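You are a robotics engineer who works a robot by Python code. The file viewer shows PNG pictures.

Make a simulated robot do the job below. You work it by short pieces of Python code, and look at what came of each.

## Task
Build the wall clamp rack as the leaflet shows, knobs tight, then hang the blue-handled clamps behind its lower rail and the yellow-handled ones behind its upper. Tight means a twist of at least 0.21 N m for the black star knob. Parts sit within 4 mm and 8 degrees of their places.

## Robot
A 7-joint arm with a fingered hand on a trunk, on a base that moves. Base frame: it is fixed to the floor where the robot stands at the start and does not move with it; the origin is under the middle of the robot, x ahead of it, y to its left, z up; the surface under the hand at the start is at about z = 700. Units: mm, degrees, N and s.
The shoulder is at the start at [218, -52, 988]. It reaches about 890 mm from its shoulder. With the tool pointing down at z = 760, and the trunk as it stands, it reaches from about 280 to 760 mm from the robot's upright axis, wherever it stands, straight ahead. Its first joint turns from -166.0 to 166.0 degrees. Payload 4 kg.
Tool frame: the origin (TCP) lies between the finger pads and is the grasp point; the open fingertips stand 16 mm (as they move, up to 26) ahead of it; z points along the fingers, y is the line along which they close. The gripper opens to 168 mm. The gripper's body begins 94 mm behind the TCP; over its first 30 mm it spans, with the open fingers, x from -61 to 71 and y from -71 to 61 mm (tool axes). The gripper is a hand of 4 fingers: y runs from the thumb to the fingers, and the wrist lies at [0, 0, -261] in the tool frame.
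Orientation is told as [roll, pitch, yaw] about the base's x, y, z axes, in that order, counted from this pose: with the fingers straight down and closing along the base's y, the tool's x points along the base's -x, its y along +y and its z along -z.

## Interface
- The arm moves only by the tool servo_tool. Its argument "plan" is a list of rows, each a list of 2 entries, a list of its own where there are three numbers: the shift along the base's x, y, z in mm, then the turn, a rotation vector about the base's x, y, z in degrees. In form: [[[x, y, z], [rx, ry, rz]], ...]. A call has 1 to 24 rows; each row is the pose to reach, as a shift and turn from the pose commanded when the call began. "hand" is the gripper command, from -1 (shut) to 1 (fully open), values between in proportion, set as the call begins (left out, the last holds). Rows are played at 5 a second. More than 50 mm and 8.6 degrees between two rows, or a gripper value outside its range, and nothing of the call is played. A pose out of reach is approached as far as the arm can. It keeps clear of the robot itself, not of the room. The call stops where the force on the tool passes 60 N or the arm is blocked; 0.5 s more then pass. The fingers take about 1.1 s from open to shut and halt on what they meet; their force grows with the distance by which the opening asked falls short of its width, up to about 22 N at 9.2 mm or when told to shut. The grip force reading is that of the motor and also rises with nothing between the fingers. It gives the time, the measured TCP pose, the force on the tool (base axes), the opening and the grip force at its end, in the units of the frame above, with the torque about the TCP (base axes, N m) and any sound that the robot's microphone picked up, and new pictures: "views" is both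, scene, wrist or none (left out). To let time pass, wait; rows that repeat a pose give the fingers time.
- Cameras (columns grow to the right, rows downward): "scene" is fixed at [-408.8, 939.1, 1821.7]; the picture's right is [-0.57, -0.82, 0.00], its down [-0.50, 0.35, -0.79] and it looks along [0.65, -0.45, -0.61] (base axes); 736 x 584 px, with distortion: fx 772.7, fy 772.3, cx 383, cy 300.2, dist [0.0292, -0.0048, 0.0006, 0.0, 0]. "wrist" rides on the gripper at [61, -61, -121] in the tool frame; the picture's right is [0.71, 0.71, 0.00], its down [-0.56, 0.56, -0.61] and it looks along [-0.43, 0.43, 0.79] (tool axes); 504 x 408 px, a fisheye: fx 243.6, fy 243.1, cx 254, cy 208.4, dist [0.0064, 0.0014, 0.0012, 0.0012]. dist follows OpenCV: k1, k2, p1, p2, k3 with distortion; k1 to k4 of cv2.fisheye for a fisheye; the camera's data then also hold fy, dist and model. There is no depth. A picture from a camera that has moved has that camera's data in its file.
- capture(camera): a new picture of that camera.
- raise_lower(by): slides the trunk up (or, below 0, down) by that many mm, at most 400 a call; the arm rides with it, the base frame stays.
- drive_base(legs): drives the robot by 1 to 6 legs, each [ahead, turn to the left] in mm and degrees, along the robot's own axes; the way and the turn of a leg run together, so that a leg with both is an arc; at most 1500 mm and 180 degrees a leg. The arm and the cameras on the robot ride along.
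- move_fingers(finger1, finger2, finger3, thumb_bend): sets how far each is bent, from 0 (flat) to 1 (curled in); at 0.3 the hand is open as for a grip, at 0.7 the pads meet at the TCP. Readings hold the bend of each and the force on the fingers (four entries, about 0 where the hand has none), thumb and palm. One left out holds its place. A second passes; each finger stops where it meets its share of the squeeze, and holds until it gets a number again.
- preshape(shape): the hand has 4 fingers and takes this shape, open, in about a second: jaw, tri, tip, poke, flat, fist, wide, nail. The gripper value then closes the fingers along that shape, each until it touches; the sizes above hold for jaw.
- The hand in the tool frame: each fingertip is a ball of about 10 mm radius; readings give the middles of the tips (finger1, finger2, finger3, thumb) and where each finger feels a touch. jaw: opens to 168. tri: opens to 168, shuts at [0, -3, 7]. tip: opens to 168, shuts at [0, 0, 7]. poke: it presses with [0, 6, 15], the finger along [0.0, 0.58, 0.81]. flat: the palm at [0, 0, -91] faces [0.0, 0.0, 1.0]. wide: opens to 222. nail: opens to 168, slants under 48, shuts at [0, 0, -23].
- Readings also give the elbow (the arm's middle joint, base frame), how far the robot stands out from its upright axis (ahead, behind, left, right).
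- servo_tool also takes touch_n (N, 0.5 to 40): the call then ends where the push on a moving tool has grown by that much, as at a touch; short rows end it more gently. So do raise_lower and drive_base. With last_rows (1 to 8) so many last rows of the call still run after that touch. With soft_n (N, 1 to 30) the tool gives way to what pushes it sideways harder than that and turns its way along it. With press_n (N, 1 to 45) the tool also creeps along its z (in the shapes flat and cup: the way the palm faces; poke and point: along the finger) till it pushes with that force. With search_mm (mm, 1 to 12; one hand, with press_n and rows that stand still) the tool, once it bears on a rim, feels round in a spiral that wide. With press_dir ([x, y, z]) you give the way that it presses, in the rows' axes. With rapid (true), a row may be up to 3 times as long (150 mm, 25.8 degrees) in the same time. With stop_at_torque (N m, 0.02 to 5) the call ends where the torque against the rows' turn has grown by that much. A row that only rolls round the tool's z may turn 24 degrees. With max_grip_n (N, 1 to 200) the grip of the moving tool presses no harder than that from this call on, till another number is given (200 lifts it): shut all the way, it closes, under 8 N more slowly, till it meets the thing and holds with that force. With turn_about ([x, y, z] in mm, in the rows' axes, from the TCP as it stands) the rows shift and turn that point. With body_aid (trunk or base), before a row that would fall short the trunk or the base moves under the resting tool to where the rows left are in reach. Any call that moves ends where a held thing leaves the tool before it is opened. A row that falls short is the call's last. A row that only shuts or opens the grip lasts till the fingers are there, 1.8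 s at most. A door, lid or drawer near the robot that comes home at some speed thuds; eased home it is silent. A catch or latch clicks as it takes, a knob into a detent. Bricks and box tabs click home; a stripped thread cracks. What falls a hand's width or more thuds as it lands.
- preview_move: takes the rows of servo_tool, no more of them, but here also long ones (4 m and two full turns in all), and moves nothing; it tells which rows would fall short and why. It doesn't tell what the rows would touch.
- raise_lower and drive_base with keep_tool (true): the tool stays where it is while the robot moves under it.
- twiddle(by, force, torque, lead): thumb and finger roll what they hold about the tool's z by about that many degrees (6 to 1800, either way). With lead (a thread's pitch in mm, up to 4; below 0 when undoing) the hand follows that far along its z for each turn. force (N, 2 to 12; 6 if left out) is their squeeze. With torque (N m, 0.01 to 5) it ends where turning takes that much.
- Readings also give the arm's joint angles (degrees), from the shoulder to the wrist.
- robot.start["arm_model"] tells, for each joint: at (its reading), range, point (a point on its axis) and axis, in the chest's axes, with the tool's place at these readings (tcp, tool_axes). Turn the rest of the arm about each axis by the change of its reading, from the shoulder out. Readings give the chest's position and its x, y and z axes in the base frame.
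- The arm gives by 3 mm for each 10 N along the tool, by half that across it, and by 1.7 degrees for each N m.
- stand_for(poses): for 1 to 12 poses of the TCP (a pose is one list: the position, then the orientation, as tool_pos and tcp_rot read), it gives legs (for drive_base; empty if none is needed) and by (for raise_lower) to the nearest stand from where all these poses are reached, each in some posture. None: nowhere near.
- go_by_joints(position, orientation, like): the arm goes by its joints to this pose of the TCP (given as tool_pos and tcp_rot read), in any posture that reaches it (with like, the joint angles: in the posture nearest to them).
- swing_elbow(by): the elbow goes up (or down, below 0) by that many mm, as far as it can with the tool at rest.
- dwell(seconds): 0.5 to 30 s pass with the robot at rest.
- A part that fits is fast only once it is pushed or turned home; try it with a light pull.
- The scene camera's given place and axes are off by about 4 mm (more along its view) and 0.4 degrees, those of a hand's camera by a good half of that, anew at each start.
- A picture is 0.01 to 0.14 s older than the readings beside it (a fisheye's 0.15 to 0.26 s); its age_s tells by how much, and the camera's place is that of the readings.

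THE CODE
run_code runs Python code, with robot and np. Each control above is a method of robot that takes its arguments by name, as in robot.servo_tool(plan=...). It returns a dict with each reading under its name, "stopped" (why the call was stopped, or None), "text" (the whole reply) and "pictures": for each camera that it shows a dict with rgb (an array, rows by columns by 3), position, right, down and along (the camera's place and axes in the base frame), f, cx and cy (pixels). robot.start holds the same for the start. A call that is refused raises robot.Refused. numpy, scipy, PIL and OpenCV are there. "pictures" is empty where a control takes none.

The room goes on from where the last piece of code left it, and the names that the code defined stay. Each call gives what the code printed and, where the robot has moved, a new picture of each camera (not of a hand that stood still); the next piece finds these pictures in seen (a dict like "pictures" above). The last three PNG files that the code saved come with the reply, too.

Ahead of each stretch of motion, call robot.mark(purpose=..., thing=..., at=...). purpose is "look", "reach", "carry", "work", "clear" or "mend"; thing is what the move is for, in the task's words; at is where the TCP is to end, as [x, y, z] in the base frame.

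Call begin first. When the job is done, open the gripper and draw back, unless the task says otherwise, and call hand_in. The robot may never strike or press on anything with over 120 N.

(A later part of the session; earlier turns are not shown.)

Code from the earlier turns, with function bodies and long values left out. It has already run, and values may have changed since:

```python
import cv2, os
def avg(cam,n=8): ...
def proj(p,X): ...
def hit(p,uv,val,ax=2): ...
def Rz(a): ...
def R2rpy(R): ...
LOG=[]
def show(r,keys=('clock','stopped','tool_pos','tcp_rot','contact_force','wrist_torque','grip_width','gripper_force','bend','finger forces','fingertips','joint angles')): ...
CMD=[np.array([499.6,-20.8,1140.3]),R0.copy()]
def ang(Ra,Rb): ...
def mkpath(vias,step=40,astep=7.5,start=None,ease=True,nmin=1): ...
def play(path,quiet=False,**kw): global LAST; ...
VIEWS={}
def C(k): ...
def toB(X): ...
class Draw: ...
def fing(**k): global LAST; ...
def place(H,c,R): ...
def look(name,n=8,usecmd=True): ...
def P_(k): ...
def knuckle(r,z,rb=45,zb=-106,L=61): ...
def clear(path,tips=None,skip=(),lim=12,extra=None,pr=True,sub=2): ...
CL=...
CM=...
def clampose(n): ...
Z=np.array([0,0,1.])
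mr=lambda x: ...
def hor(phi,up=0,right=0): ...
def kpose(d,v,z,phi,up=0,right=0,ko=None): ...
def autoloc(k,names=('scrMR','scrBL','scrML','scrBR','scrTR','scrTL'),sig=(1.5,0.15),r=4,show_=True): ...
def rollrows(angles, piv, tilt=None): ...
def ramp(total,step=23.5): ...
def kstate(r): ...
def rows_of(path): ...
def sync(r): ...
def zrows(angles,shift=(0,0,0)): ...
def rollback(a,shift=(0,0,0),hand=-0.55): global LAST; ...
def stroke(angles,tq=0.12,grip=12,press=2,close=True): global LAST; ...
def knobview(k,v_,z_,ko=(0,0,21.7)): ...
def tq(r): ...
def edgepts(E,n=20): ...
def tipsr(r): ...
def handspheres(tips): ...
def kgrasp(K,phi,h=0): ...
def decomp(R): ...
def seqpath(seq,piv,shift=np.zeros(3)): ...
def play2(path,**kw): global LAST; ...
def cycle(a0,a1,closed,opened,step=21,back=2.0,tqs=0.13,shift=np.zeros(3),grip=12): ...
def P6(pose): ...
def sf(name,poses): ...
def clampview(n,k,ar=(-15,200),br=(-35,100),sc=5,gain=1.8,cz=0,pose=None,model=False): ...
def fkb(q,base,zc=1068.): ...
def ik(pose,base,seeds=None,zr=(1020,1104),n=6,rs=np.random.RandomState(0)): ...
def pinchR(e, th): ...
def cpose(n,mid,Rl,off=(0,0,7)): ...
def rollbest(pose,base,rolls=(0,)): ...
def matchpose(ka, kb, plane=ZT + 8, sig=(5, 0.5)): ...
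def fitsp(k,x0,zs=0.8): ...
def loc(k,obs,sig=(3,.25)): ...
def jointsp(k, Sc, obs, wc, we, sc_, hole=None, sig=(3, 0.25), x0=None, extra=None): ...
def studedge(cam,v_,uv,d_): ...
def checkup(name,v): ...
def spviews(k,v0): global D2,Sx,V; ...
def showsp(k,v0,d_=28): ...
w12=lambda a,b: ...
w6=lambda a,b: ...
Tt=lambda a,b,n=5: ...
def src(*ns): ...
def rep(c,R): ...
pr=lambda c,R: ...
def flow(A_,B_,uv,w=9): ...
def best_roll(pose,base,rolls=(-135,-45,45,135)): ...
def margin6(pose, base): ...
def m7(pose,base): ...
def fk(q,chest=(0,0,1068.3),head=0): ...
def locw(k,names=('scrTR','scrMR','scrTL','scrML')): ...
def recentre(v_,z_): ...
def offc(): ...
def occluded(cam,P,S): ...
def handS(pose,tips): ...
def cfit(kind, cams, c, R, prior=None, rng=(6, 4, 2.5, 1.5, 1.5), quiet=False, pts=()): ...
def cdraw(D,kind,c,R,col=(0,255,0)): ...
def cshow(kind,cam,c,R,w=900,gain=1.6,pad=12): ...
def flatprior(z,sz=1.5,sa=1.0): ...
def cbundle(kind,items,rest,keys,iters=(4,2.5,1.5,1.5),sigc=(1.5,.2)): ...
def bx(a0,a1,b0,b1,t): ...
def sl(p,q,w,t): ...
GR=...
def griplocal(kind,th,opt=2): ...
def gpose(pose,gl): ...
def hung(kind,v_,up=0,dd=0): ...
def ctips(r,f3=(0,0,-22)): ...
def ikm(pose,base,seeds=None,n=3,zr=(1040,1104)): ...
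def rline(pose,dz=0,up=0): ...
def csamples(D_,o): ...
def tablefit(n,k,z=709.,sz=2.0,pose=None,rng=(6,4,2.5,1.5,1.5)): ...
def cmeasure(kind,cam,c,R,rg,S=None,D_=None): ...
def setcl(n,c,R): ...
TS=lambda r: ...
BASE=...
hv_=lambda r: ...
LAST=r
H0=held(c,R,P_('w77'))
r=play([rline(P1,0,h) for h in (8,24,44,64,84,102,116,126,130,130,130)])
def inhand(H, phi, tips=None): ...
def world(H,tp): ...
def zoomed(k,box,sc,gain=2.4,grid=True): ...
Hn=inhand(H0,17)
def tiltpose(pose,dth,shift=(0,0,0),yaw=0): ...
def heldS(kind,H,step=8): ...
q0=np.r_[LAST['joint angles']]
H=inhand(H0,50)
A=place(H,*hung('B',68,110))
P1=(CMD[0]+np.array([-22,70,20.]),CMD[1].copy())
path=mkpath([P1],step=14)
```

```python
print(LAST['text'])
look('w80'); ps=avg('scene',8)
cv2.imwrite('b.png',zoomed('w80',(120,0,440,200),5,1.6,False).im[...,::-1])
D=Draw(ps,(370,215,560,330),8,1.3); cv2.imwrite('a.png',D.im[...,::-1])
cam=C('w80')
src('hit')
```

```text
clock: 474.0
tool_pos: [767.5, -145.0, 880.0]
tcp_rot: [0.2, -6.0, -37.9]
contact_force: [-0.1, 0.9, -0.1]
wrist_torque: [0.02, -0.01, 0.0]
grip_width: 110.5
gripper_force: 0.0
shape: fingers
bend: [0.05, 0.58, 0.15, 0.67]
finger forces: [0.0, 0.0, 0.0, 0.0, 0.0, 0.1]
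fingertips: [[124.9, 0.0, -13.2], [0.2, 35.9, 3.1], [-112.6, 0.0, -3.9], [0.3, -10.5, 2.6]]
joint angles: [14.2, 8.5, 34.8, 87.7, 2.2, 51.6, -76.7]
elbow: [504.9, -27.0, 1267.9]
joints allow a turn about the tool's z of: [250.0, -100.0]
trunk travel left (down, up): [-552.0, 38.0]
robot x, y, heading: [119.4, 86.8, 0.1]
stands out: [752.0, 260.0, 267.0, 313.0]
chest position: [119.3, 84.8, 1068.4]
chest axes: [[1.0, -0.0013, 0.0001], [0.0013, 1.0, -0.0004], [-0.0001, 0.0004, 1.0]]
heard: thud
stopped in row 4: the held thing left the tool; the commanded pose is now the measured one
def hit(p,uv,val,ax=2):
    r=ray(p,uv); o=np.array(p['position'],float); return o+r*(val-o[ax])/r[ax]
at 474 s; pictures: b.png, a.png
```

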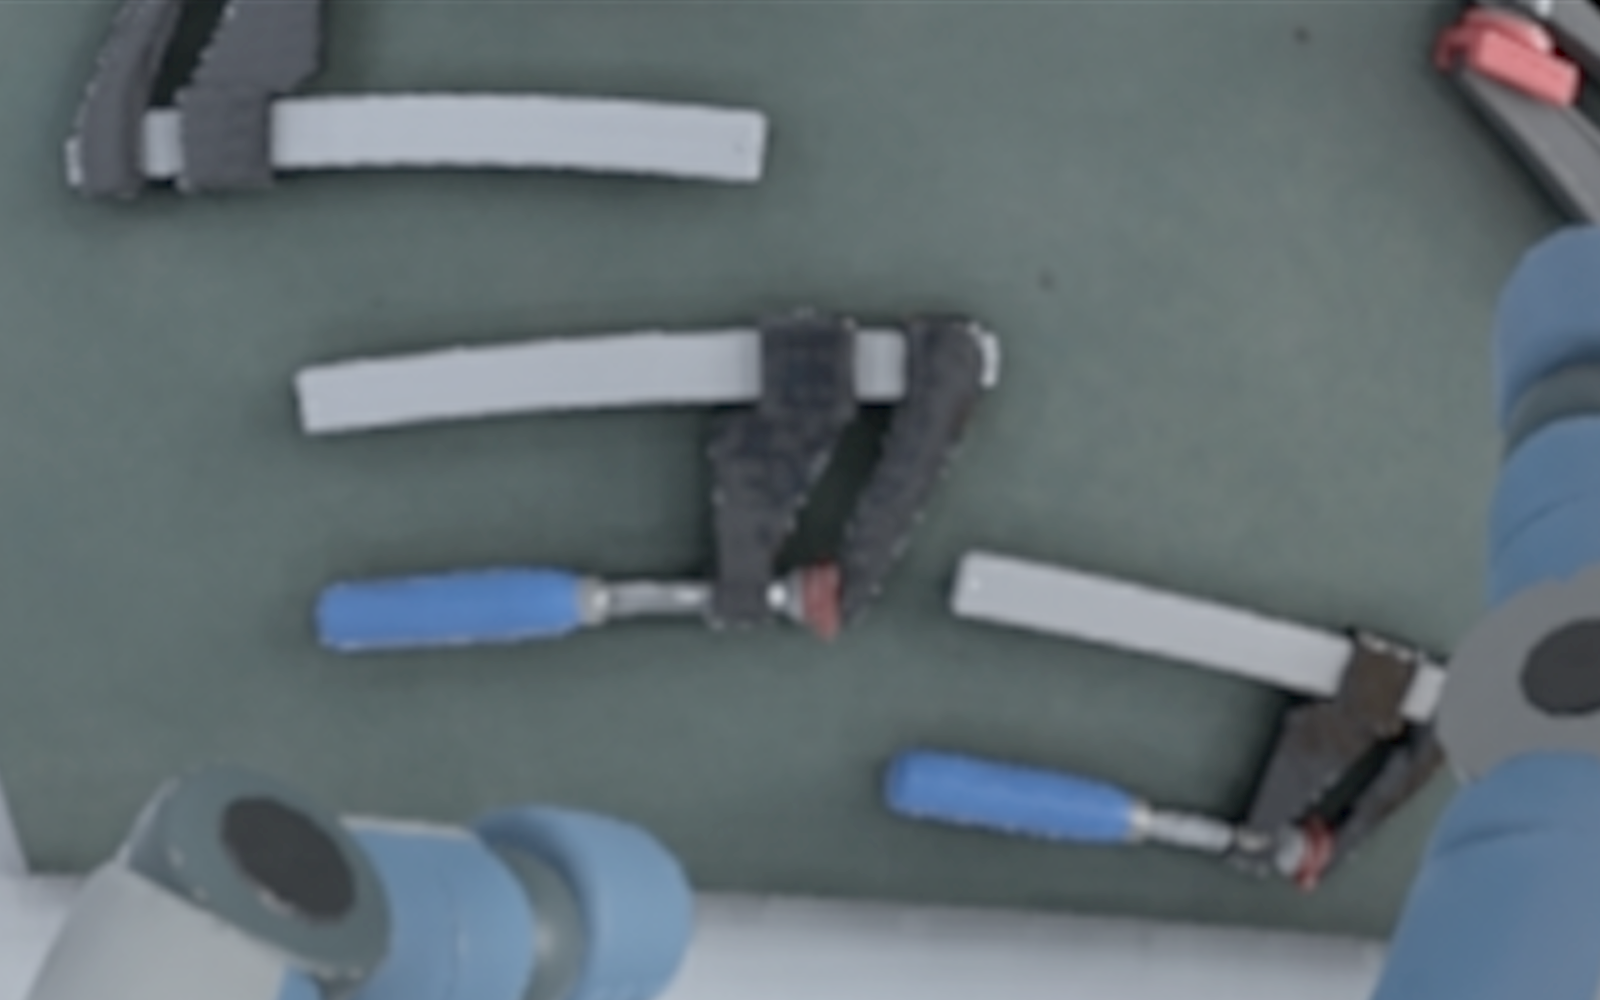

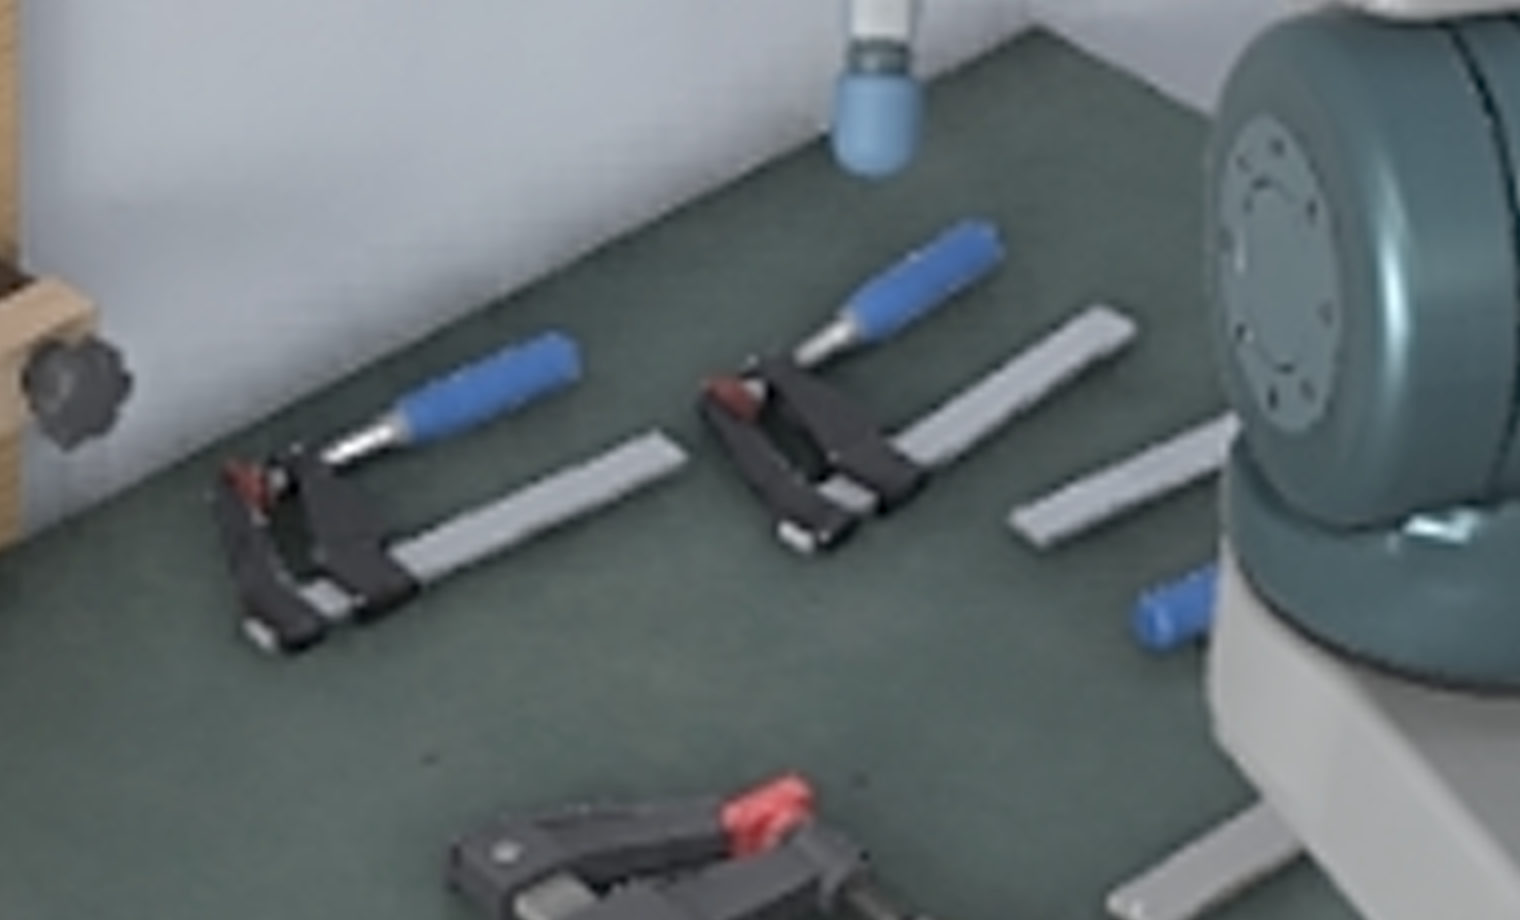

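```python
cam=C('w80')
hd=hit(cam,(120+1000/5,355/5),709.); tl=hit(cam,(120+302/5,402/5),709.); print(hd,tl,np.linalg.norm(hd-tl))
CL['B2']=[hd[0],hd[1],np.degrees(np.arctan2(*(tl-hd)[[1,0]]))]
c,R=tablefit('B2','w80',z=707.5); setcl('B2',c,R)
c1,R1=tablefit('B1','w80',z=707.5); c3,R3=tablefit('B3','w80',z=707.5)
for r in LOG[-26:]:
    print(r.get('clock'),r.get('shape'),r.get('tool_pos'),r.get('tcp_rot'),'F',r.get('contact_force'),'b',r.get('bend'),'ff',r.get('finger forces'),'tips',np.array(r.get('fingertips'))[:, :].round(0).tolist(),r.get('touch'),(r.get('stopped') or '')[:40])
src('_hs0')
```

```text
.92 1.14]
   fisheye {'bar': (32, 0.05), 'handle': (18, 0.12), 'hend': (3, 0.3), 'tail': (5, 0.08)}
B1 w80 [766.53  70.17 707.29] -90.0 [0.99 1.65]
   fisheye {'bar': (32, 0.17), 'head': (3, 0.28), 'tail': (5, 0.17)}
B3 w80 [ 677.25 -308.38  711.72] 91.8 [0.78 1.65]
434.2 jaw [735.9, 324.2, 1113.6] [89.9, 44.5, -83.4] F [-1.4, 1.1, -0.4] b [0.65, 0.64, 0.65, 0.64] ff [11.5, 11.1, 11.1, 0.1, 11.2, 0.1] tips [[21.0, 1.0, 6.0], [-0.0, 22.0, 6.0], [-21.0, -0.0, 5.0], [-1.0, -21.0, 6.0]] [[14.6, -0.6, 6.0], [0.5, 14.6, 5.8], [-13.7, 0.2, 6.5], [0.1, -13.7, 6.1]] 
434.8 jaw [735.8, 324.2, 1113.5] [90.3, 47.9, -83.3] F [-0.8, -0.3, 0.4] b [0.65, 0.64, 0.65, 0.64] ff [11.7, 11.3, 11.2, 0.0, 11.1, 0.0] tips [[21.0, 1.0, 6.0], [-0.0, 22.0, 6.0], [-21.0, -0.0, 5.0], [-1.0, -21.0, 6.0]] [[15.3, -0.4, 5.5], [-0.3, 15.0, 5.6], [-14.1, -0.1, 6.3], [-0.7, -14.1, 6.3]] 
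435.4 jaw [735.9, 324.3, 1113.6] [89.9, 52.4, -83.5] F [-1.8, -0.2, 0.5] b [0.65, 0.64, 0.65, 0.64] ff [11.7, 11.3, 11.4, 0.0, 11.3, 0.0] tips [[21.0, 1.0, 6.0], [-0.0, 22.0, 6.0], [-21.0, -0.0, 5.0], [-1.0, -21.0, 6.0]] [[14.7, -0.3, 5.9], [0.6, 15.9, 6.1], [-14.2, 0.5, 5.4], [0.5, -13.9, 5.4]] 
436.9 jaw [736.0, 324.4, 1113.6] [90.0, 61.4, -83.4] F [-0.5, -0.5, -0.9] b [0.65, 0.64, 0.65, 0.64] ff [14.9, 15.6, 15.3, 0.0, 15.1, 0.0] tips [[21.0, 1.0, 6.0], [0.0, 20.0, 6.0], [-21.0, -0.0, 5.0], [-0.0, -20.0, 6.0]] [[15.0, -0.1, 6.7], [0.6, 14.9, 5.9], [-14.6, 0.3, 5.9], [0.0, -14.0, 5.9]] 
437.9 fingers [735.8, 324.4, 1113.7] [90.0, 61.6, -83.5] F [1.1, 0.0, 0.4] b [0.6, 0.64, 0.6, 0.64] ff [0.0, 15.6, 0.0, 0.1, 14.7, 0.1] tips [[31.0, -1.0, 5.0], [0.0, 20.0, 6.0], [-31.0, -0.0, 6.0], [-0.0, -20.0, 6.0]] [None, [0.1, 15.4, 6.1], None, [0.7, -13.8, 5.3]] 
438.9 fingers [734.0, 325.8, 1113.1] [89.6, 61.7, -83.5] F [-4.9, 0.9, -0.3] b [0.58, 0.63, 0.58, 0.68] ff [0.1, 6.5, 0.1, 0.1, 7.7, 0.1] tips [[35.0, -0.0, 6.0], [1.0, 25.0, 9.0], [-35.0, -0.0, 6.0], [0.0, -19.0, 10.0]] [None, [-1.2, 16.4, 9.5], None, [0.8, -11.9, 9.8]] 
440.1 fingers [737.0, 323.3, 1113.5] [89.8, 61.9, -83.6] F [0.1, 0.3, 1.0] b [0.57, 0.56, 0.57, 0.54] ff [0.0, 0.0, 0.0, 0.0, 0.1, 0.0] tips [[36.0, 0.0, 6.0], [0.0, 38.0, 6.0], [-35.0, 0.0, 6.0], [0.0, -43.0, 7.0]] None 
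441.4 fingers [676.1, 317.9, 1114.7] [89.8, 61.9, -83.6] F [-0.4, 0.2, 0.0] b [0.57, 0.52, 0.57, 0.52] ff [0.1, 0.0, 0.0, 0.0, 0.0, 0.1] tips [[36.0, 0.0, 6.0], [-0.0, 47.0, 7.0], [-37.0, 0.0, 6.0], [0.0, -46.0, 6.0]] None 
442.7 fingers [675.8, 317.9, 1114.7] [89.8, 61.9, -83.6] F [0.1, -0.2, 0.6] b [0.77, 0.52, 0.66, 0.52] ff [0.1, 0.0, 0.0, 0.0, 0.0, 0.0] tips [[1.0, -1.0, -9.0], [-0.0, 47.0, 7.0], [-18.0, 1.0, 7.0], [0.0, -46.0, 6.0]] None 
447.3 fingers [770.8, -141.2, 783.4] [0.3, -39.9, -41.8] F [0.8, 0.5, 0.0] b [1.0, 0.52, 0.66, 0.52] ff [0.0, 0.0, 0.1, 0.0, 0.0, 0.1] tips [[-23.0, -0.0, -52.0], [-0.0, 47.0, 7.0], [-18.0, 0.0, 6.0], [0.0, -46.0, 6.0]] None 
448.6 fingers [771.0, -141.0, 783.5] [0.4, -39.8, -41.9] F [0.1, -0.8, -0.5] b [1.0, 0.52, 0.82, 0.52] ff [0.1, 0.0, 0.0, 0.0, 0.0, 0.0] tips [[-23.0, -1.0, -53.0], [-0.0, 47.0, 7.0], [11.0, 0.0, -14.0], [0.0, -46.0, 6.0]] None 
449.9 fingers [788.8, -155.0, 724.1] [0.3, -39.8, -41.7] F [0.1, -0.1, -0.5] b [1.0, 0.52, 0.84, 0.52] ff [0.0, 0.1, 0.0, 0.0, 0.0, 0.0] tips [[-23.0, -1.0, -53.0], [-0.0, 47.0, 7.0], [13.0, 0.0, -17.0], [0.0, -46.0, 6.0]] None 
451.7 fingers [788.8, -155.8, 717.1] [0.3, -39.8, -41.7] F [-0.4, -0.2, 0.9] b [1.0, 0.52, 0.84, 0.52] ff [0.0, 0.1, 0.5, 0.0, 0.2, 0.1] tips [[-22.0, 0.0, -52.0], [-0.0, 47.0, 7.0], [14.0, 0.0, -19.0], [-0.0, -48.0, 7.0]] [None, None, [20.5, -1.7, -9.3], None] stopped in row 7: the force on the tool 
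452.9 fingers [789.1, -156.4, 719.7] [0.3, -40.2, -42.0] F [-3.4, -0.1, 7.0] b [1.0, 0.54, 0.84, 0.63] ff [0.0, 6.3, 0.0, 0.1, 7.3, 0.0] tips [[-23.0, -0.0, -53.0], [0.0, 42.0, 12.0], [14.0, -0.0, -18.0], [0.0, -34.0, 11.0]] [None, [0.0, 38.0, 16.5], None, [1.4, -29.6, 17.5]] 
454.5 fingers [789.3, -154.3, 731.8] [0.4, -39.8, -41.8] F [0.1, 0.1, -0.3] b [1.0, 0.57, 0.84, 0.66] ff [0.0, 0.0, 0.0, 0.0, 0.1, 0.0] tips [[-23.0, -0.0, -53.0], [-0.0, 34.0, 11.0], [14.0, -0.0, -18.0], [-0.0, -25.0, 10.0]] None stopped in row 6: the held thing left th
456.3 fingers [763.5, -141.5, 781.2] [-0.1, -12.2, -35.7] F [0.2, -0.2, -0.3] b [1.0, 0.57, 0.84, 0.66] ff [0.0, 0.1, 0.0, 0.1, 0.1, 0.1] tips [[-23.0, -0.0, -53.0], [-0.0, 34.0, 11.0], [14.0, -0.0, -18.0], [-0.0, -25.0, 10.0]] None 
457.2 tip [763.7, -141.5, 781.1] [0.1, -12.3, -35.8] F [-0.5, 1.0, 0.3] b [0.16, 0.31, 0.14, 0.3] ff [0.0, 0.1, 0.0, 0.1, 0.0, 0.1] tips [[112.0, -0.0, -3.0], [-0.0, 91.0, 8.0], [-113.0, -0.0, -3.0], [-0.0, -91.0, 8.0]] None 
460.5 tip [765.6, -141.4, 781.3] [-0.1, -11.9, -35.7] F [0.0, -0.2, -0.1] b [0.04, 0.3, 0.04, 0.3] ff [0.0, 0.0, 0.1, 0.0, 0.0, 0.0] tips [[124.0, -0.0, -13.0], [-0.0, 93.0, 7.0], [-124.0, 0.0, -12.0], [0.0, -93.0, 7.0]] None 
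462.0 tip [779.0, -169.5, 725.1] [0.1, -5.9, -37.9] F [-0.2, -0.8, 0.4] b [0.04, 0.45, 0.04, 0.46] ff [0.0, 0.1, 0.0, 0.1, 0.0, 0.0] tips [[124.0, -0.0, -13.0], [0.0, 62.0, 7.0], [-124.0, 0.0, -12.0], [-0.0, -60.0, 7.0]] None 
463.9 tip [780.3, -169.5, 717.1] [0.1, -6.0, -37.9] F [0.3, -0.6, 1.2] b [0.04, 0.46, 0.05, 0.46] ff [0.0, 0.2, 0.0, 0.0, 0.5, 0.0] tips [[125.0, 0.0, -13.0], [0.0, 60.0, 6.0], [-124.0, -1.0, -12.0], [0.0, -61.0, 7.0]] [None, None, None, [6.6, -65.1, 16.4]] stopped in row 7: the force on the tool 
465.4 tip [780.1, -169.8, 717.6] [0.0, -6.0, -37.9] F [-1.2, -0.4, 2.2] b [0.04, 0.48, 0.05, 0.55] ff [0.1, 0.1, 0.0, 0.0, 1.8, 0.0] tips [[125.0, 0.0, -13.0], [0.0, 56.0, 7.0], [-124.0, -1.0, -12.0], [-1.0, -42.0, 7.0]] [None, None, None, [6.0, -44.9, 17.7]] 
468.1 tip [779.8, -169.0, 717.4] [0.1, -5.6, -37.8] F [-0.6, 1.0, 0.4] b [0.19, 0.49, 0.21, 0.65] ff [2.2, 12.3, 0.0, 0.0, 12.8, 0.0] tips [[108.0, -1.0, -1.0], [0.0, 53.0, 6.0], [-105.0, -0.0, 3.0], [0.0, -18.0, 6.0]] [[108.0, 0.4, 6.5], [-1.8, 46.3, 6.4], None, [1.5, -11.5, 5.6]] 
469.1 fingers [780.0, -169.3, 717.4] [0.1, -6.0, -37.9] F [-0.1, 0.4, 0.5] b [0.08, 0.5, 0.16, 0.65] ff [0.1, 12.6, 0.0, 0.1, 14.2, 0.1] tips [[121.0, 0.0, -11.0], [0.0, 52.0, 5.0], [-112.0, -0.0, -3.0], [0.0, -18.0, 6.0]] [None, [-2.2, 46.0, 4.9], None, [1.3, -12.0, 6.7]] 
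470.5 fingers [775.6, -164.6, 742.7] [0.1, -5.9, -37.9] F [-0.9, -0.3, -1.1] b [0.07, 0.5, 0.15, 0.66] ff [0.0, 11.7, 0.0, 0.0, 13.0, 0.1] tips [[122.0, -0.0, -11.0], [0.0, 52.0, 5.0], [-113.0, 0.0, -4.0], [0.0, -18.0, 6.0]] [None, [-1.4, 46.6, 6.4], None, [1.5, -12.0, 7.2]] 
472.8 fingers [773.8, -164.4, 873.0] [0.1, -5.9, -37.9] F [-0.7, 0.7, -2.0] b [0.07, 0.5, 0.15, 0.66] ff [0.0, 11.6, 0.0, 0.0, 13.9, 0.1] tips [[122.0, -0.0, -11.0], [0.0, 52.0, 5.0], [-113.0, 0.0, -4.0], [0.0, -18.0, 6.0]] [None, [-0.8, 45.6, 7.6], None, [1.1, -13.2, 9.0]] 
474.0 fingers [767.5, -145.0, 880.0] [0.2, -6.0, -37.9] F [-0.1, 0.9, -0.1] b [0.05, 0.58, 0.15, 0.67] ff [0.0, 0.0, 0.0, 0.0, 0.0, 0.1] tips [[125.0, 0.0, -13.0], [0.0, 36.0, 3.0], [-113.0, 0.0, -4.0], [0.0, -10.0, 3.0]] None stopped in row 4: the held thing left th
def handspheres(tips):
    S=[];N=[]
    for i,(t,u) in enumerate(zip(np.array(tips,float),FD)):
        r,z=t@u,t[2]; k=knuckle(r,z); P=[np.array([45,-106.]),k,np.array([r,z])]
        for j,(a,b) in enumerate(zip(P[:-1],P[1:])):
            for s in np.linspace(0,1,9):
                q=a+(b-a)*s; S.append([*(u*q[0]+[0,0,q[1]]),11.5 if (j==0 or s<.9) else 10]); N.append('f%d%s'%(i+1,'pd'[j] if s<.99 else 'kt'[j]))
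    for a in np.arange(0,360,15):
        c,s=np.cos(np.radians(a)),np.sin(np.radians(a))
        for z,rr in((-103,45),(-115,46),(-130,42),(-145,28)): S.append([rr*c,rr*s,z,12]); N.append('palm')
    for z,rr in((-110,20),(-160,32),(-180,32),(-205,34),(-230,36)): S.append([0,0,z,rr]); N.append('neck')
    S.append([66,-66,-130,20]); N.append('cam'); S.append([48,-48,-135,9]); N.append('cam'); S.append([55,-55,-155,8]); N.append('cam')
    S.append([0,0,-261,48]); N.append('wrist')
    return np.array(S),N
at 474 s; pictures: none, as the robot has not moved
```

```python
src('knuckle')
for r_,z_ in((94,7),(47,7),(36,7),(10,7),(-14,-17),(-23,-53),(124,-13)): print(r_,z_,knuckle(r_,z_))
print(CL['B2'])
def TT(r2,r4=None,f3=(15,0,-20)): return [[-23,0,-53],[0,r2,7],list(f3),[0,-(r4 or r2),7]]
def Hof(gl): return (-gl[1].T@gl[0],gl[1].T)
q0=np.array(LAST['joint angles'])
for th in(25,30,35,40,45):
    gl=griplocal('B',th); G=gpose(clampose('B2'),gl); H=Hof(gl)
    print('th',th,'pick',ikm(G,BASE,seeds=[q0],n=2)[0],clear([G],TT(47),skip=('B2',),lim=12,pr=False))
    for v_ in(68,26,-26,-68):
        A=place(H,*hung('B',v_,110)); E=place(H,*hung('B',v_,0))
        print('   ',v_,ikm(A,BASE,seeds=[q0],n=2)[0],ikm(E,BASE,seeds=[q0],n=2)[0],{k:v[:2] for k,v in clear([A,E],TT(45),lim=12,pr=False,sub=6).items()})
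```

```text
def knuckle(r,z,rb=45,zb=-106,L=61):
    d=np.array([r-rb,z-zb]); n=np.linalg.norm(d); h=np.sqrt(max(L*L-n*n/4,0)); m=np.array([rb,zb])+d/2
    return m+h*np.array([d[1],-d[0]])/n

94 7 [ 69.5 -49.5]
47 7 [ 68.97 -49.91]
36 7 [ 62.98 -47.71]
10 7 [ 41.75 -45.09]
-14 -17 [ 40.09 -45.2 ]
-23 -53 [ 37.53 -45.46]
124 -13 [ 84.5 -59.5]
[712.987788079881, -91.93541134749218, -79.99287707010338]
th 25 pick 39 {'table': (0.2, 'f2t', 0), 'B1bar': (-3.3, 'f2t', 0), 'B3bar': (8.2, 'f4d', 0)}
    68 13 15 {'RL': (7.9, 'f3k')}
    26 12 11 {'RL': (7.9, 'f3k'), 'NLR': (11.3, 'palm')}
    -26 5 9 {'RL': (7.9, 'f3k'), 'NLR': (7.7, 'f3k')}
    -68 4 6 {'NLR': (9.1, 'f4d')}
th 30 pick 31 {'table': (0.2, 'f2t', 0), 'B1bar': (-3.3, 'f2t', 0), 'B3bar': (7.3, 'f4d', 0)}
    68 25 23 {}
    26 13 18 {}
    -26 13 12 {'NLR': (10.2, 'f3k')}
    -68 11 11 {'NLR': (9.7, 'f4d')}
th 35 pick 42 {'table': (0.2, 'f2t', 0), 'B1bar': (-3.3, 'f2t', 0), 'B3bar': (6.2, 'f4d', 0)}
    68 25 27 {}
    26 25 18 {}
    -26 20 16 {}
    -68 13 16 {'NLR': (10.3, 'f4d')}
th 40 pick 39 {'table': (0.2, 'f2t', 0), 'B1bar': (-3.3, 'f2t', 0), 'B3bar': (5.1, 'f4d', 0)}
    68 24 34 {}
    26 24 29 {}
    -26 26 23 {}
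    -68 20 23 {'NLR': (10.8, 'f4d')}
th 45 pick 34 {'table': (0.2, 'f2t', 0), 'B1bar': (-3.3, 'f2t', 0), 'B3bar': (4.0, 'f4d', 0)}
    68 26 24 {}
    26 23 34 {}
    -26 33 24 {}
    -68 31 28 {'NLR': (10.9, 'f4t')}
at 474 s; pictures: none, as the robot has not moved
```

```python
GR['B'].update(lo=np.array([58.0,-17.0]),hi=np.array([4.9,28.9]),h=5.4)
TH=42
gl=griplocal('B',TH); G=gpose(clampose('B2'),gl); print(toB(G[0]),G[0],R2rpy(G[1]))
hov=(G[0]+Z*48-G[1][:,2]*10,G[1])
path=mkpath([hov],step=30,astep=6); print(len(path))
print(clear(path,[[24,0,7],[0,24,7],[-24,0,7],[0,-24,7]],lim=20,pr=False),clear([hov,G],TT(41),lim=10,pr=False,sub=8))
print(robot.preview_move(plan=rows_of(path))['text'][:60])
robot.mark(purpose='mend',thing='blue-handled clamp',at=G[0].tolist())
LAST=robot.preshape(shape='jaw'); show(LAST,('clock','bend'))
r=play(path,hand=hv_(24),max_grip_n=200)
fing(finger1=1.0,finger2=0.545,thumb_bend=0.545)
```

```text
[ 139.28 -341.38  719.6 ] [ 720.29 -119.47  719.6 ] [ -0.   -42.   -30.83]
8
{} {'B2fj2': (3.7, 'f2t', 1), 'B2col': (4.4, 'f4t', 1), 'table': (2.4, 'f2t', 1), 'B1bar': (4.0, 'f2t', 1), 'B2bar': (4.0, 'f4t', 1), 'B2fj': (0.5, 'f3t', 1), 'B3bar': (6.7, 'f4d', 1)}
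every row is in reach
fingertips at the last pose, as now be
clock=475.1; bend=[0.29, 0.31, 0.29, 0.3]
clock=477.1; stopped=None; tool_pos=[713.5, -117.5, 775.0]; tcp_rot=[-0.2, -42.0, -30.8]; contact_force=[-0.1, 0.3, -0.5]; wrist_torque=[0.01, 0.0, -0.02]; grip_width=31.8; gripper_force=1.2; bend=[0.61, 0.62, 0.62, 0.63]; finger forces=[0.0, 0.1, 0.0, 0.1, 0.0, 0.0]; fingertips=[[27.4, 0.0, 7.2], [0.1, 26.6, 7.6], [-27.0, -0.4, 6.7], [0.5, -23.9, 6.4]]; joint angles=[6.8, 12.7, 38.3, 139.6, 9.7, -38.9, -75.5]
  err [-1.04 -1.46 -0.03] [-0.13  0.08 -0.1 ]
clock=478.4; stopped=None; contact_force=[-0.1, -0.6, 0.6]; grip_width=32.5; bend=[0.81, 0.54, 0.63, 0.54]; finger forces=[0.0, 0.0, 0.0, 0.0, 0.1, 0.1]; fingertips=[[-8.7, -0.2, -13.3], [-0.2, 42.9, 7.2], [-25.2, -0.1, 5.4], [0.2, -42.9, 6.6]]
at 478 s; pictures: scene, wrist
```

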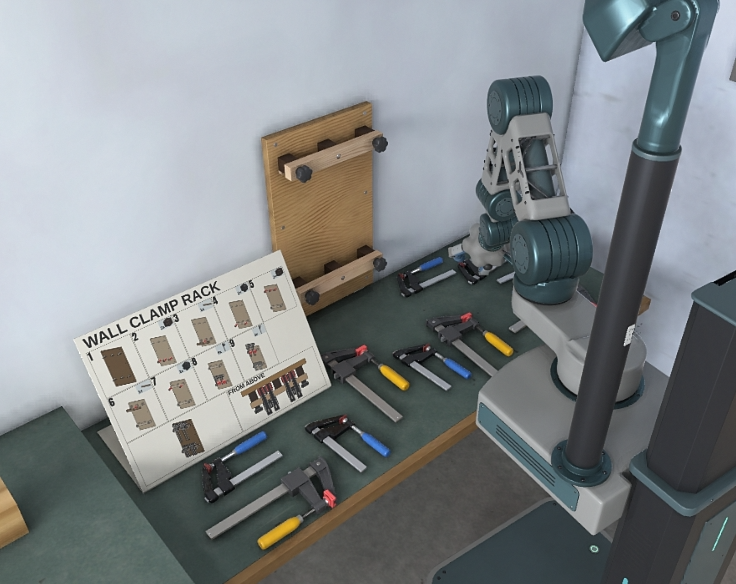

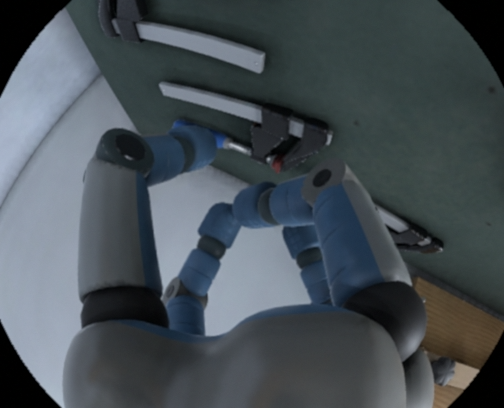

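```python
fing(finger1=1.0,finger3=0.9)
look('w81'); c,R=tablefit('B2','w81',z=707.5,sz=1.5)
cv2.imwrite('a.png',cshow('B',C('w81'),c,R,1200,2.0).im[...,::-1]); print(CL['B2'])
```

```text
clock=479.8; stopped=None; contact_force=[-0.4, -0.9, -0.4]; grip_width=52.4; bend=[0.94, 0.54, 0.71, 0.54]; finger forces=[0.0, 0.0, 0.0, 0.0, 0.1, 0.1]; fingertips=[[-23.2, 0.5, -39.0], [-0.2, 42.9, 7.2], [-10.9, -0.2, -0.7], [0.2, -42.9, 6.6]]
   fisheye {'bar': (32, 0.05), 'handle': (2, 0.3), 'head': (3, 0.01), 'hend': (2, 0.15), 'tail': (5, 0.1)}
B2 w81 [711.49 -92.12 708.55] -80.1 [1.01 1.52]
[712.987788079881, -91.93541134749218, -79.99287707010338]
at 480 s; pictures: scene, wrist, a.png
```

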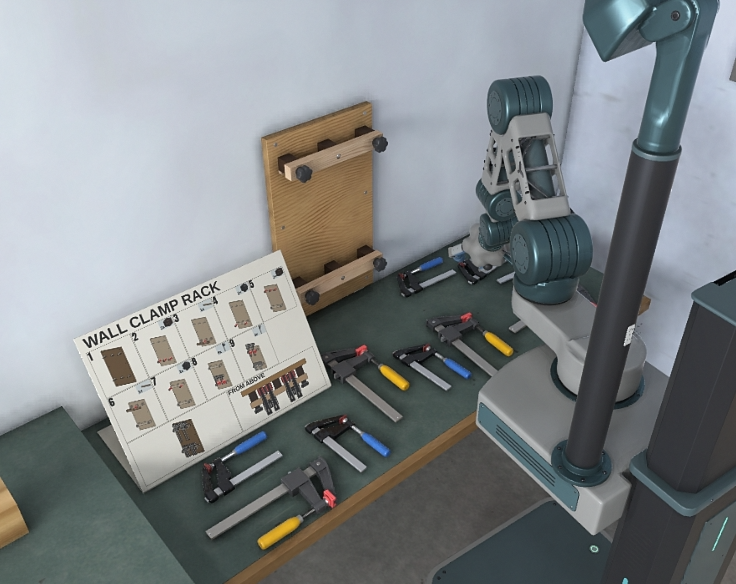

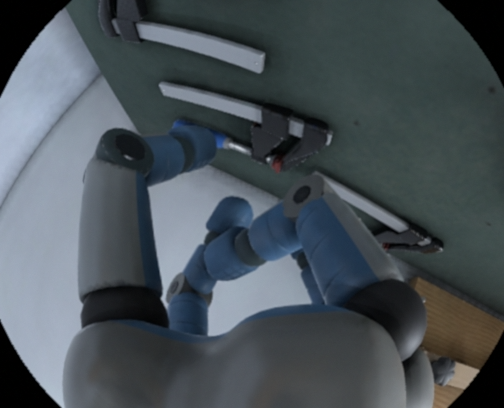

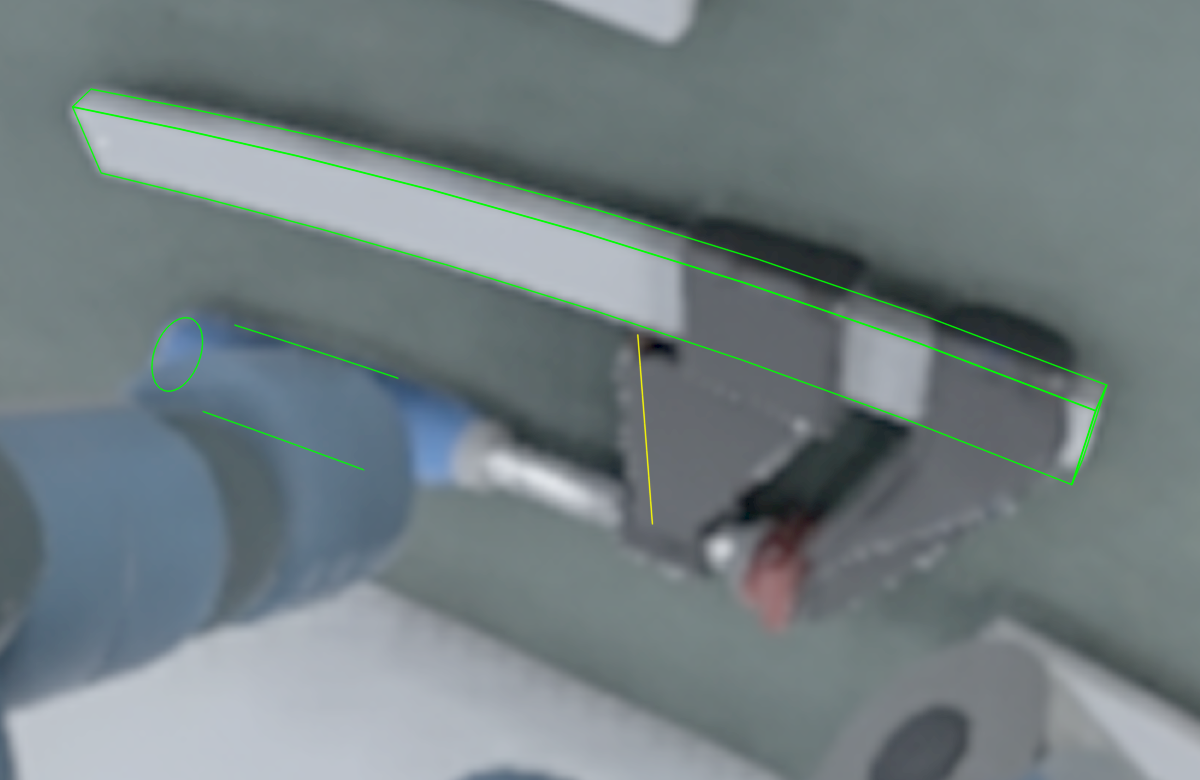

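```python
def flat(c,R): return np.array(c,float),Rz(np.degrees(np.arctan2(R[1,0],R[0,0])))
def cmdfor(k,pose):
    p,R=P_(k); cp,cR=VIEWS[k]['cmd']; return (pose[0]-(p-cp),(R@cR.T).T@pose[1])
setcl('B2',c,R); G=cmdfor('w81',gpose(flat(c,R),gl)); print(G[0],P_('w81')[0]-CMD[0])
path=mkpath([(G[0]+Z*20,G[1]),(G[0]+Z*4,G[1])],step=9); path+=[path[-1]]
r=play(path,touch_n=3)
look('w82'); c,R=tablefit('B2','w82',z=708,sz=1.5)
cv2.imwrite('a.png',cshow('B',C('w82'),c,R,1400,2.2,pad=25).im[...,::-1])
def tipsin(k,c,R): p,Q=P_(k); return ((VIEWS[k]['tips']@Q.T+p-c)@R).round(1)
print(tipsin('w82',c,R))
```

```text
[ 718.81 -119.08  719.67] [-0.07 -0.58 -0.52]
clock=482.2; stopped=None; tool_pos=[718.5, -119.0, 723.3]; tcp_rot=[-0.2, -41.9, -30.7]; contact_force=[-0.3, -0.2, -0.3]; wrist_torque=[0.02, -0.03, -0.02]; grip_width=63.3; gripper_force=0.0; bend=[1.0, 0.54, 0.87, 0.54]; finger forces=[0.0, 0.0, 0.1, 0.0, 0.0, 0.0]; fingertips=[[-22.9, 0.1, -55.7], [-0.2, 42.9, 7.2], [16.3, 0.4, -24.9], [0.2, -42.9, 6.6]]; joint angles=[6.6, 13.0, 51.3, 132.7, 10.7, -45.0, -74.0]
  err [-0.31  0.08 -0.37] [-0.15  0.24  0.1 ]
   fisheye {'bar': (8, 0.04), 'tail': (5, 0.01)}
B2 w82 [708.7  -91.42 706.73] -79.6 [0.9 1.5]
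[[ 16.9  -8.   73.5]
 [  0.5  37.6  10.6]
 [ 10.3 -15.5  24.6]
 [ 64.5 -19.6  11.3]]
at 482 s; pictures: scene, wrist, a.png
```

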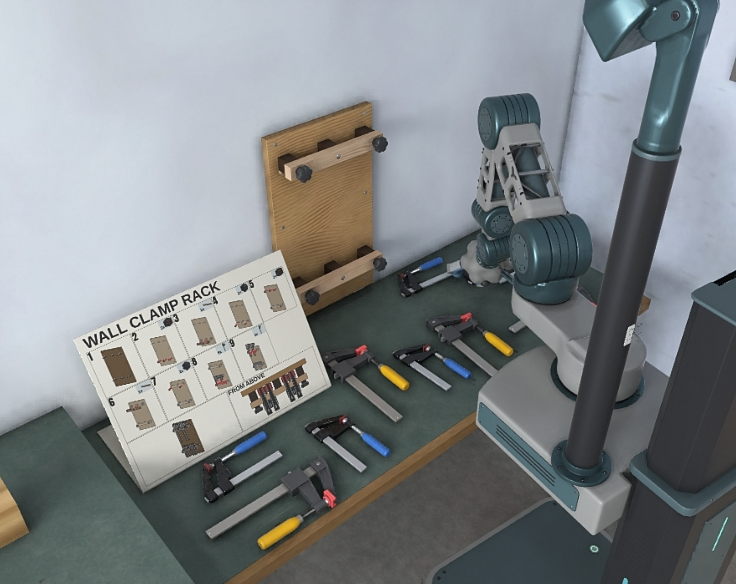

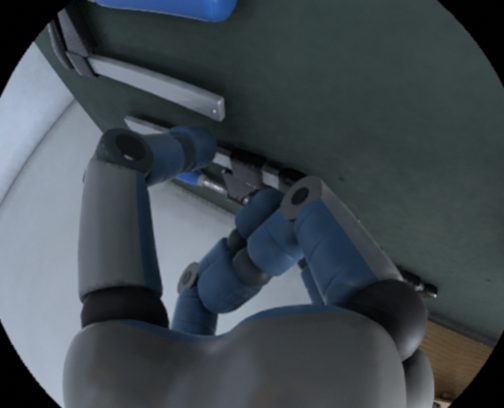

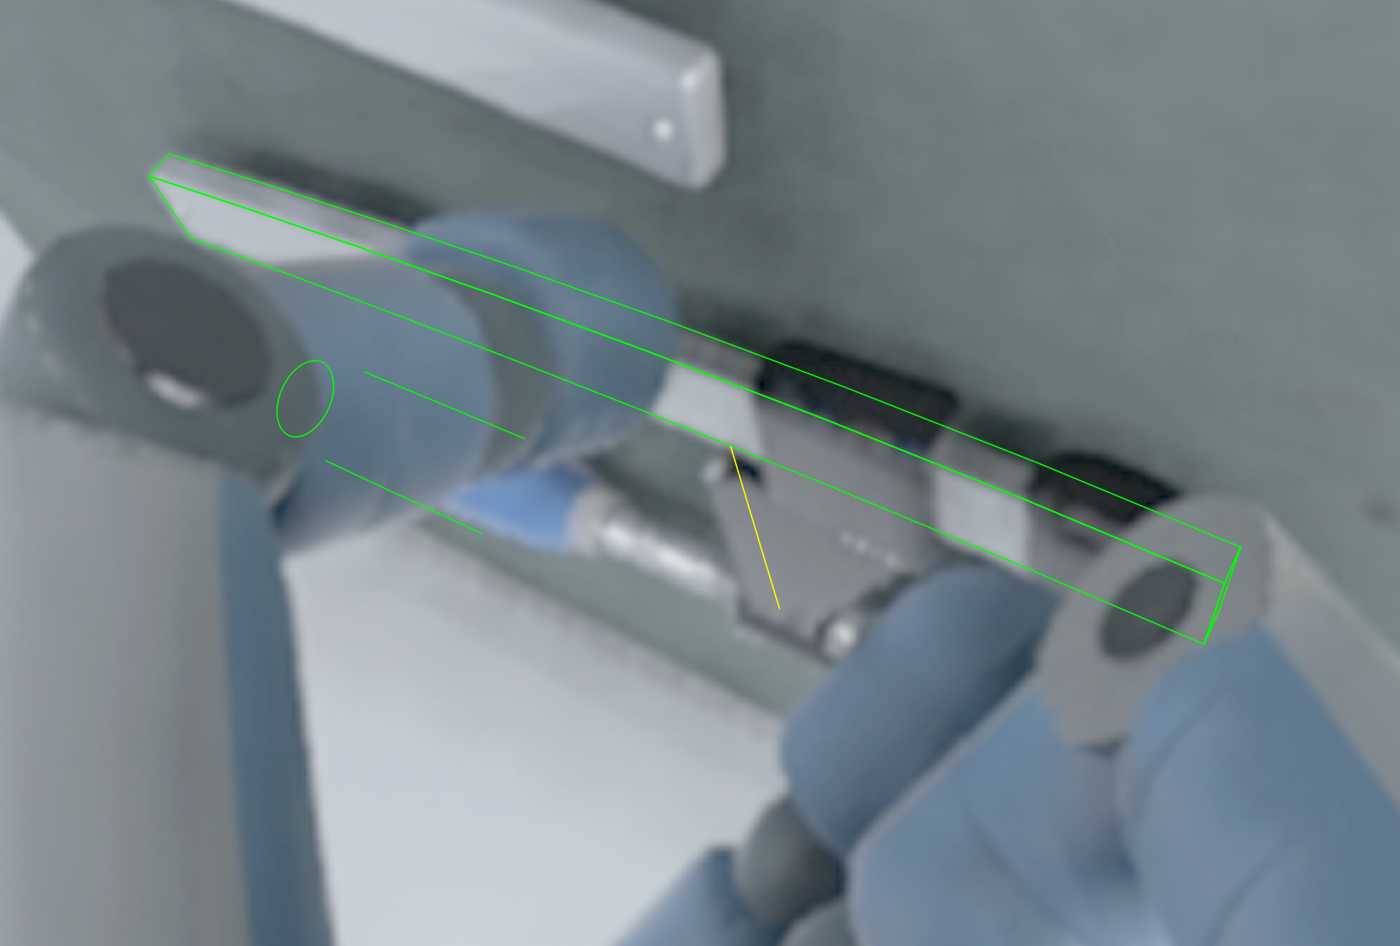

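```python
c1,R1=tablefit('B2','w81',z=707.5,sz=1.5)
cam=C('w82')
def tipS(k):
    # the fingers as thin chains, for masking pictures
    p,Q=P_(k); S,N=handspheres(VIEWS[k]['tips']); S=S[[i for i,n in enumerate(N) if n!='cam' and not n.startswith('f3') and not n.startswith('f2')]].copy(); S[:,3]-=1; S[:,:3]=S[:,:3]@Q.T+p; return S
pr=lambda c,R:np.r_[((c+R@np.array([80.,0,0]))[2]-707.3)/1.5,(np.degrees(R[2,0])-0.9)/.3,(np.degrees(R[2,1])-1.5)/.7,(np.degrees(np.arctan2(R[1,0],R[0,0]))+80.1)/.2]
c2,R2=cfit('B',[(cam,tipS('w82'),.5,1)],c1,R1,pr,rng=(3,2,1.5)); print(c2,np.degrees(np.arctan2(R2[1,0],R2[0,0])))
D=cshow('B',cam,c1,R1,1600,2.2,pad=15)
def cbox(D,kind,c,R,names,col=(255,0,255)):
    for k in names: o=CM[kind][k]; D.box3(c+R@o[1],R@o[2],o[3],col)
D.box3(c1+R1@np.array([42.75,.5,0]),R1,[21.5,22,12],(255,0,255))
cv2.imwrite('a.png',D.im[...,::-1]); print(tipsin('w82',c1,R1),tipsin('w82',c2,R2))
```

```text
fisheye {'bar': (32, 0.05), 'handle': (2, 0.27), 'head': (3, 0.02), 'hend': (2, 0.15), 'tail': (5, 0.06)}
B2 w81 [711.42 -92.13 708.58] -80.1 [1.01 1.54]
   fisheye {'bar': (6, 0.02), 'tail': (3, 0.24)}
[719.32 -91.3  706.05] -80.09874161671951
[[ 16.  -10.4  71.7]
 [ -1.   35.    8.8]
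 [  9.3 -18.   22.9]
 [ 63.5 -21.6   9.4]] [[ 15.3 -18.4  74.5]
 [ -1.5  27.1  11.6]
 [  8.8 -25.9  25.6]
 [ 63.  -29.5  12.2]]
at 482 s; pictures: a.png
```

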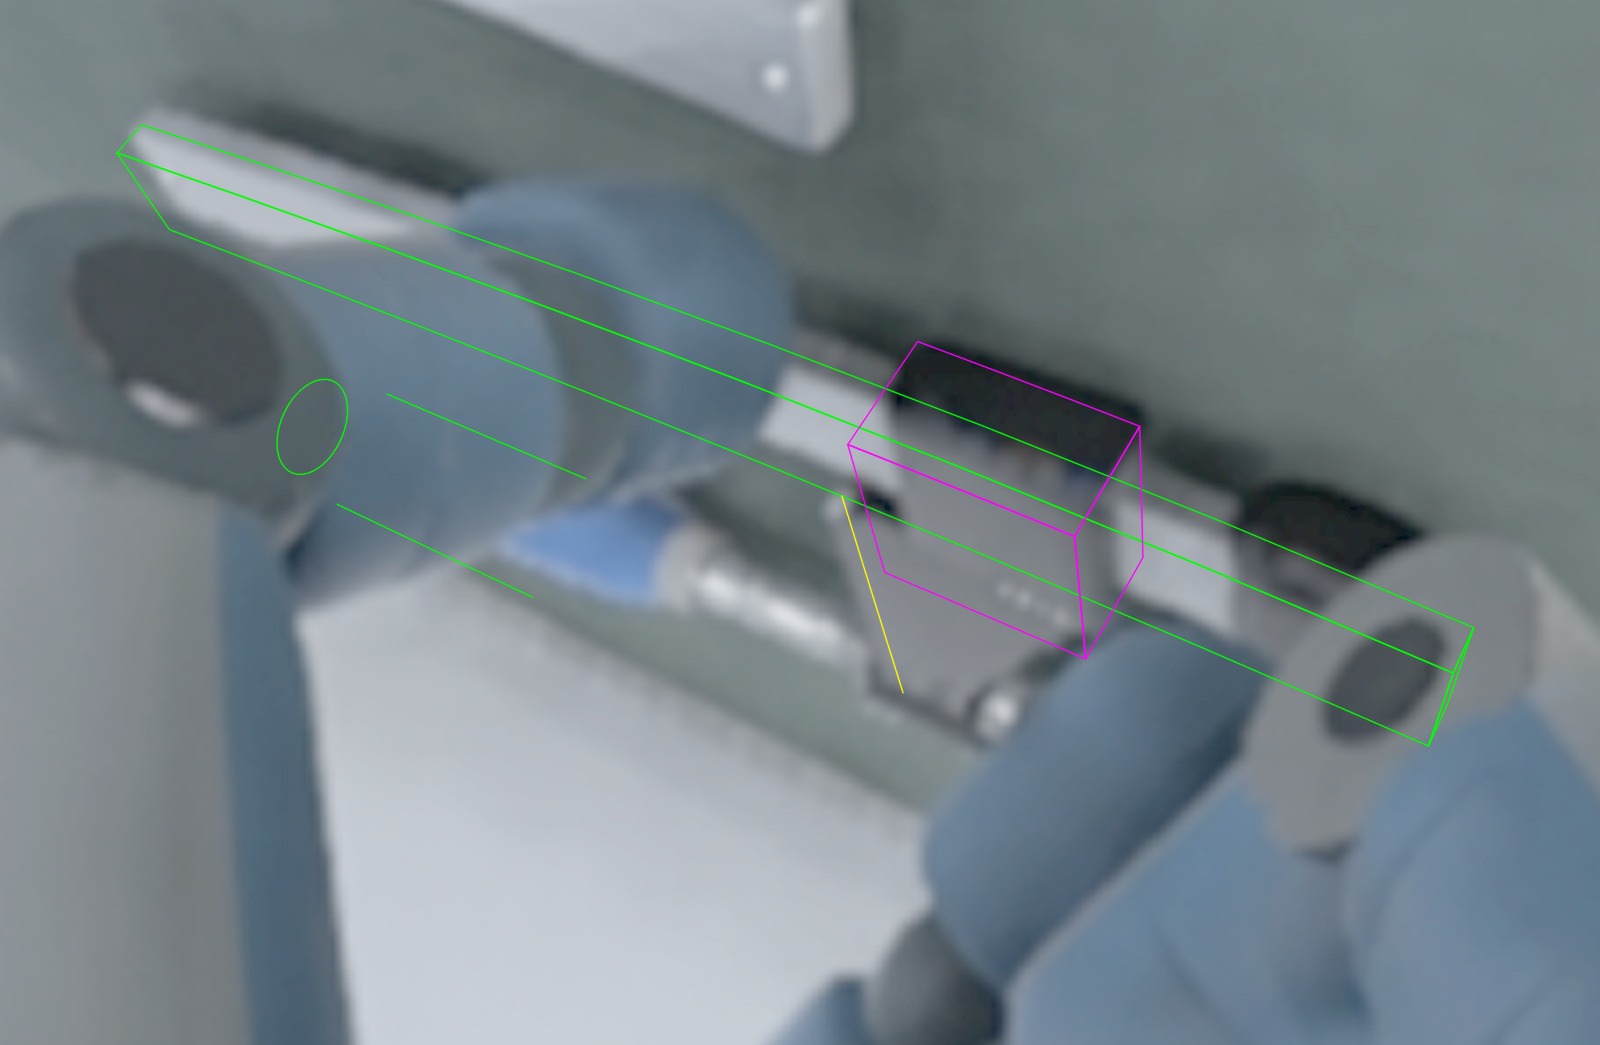

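```python
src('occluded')
# outline of the hand in the picture with fingers 1 and 3 curled
MASKP=[np.array(p_,np.int32) for p_ in ([(60,408),(78,290),(80,170),(98,132),(120,126),(150,133),(176,123),(205,125),(219,140),(216,160),(192,176),(152,188),(165,290),(176,270),(196,255),(228,230),(240,202),(262,185),(282,188),(298,176),(320,174),(400,266),(440,340),(440,408)],)]
MASK=np.zeros((408,504),np.uint8); cv2.fillPoly(MASK,MASKP,1)
_occ0=occluded
def occluded(cam,P,S):
    if S is None: return np.zeros(len(P),bool)
    if S.ndim==2 and S.shape==(408,504):
        uv=np.round(proj(cam,P)).astype(int); return S[np.clip(uv[:,1],0,407),np.clip(uv[:,0],0,503)]>0
    return _occ0(cam,P,S)
def restp(z,sz=1.5): return lambda c,R:np.r_[((c+R@np.array([80.,0,0]))[2]-z)/sz,(np.degrees(R[2,0])-0.9)/.3,(np.degrees(R[2,1])-1.5)/.7]
ca,Ra=tablefit('B2','w82',z=708,sz=1.5)
c2,R2=cfit('B',[(C('w82'),MASK,.5,1)],ca,Ra,restp(708,3),rng=(3,2,1.5,1.5)); print(c2,np.degrees(np.arctan2(R2[1,0],R2[0,0])),tipsin('w82',c2,R2))
c3,R3=cfit('B',[(C('w82'),MASK,.5,1),(C('w81'),handS(P_('w81'),VIEWS['w81']['tips']),.8,1)],c2,R2,restp(708,3),rng=(3,2,1.5,1.5)); print(c3,np.degrees(np.arctan2(R3[1,0],R3[0,0])),tipsin('w82',c3,R3))
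D=cshow('B',cam,c2,R2,1600,2.2,pad=15); D.box3(c2+R2@np.array([42.75,.5,0]),R2,[21.5,22,12],(255,0,255))
for t_ in VIEWS['w82']['tips']: D.ball(P_('w82')[0]+P_('w82')[1]@t_,10)
cv2.imwrite('a.png',D.im[...,::-1])
```

```text
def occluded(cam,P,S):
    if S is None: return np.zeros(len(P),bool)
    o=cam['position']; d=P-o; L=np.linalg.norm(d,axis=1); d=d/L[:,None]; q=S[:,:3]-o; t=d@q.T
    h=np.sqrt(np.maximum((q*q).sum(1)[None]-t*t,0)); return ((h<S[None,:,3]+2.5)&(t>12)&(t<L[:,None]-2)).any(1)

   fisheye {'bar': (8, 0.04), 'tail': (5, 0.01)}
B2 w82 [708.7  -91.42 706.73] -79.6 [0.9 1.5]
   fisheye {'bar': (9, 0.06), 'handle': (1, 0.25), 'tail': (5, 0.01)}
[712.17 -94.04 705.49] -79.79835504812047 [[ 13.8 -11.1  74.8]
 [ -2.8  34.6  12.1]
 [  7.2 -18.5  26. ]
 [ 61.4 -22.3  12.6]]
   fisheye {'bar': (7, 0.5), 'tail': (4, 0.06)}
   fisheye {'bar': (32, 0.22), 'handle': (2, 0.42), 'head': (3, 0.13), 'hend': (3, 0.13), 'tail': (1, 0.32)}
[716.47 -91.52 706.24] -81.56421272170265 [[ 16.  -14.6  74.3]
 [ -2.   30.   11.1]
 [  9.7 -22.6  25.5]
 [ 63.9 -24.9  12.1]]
at 482 s; pictures: a.png
```

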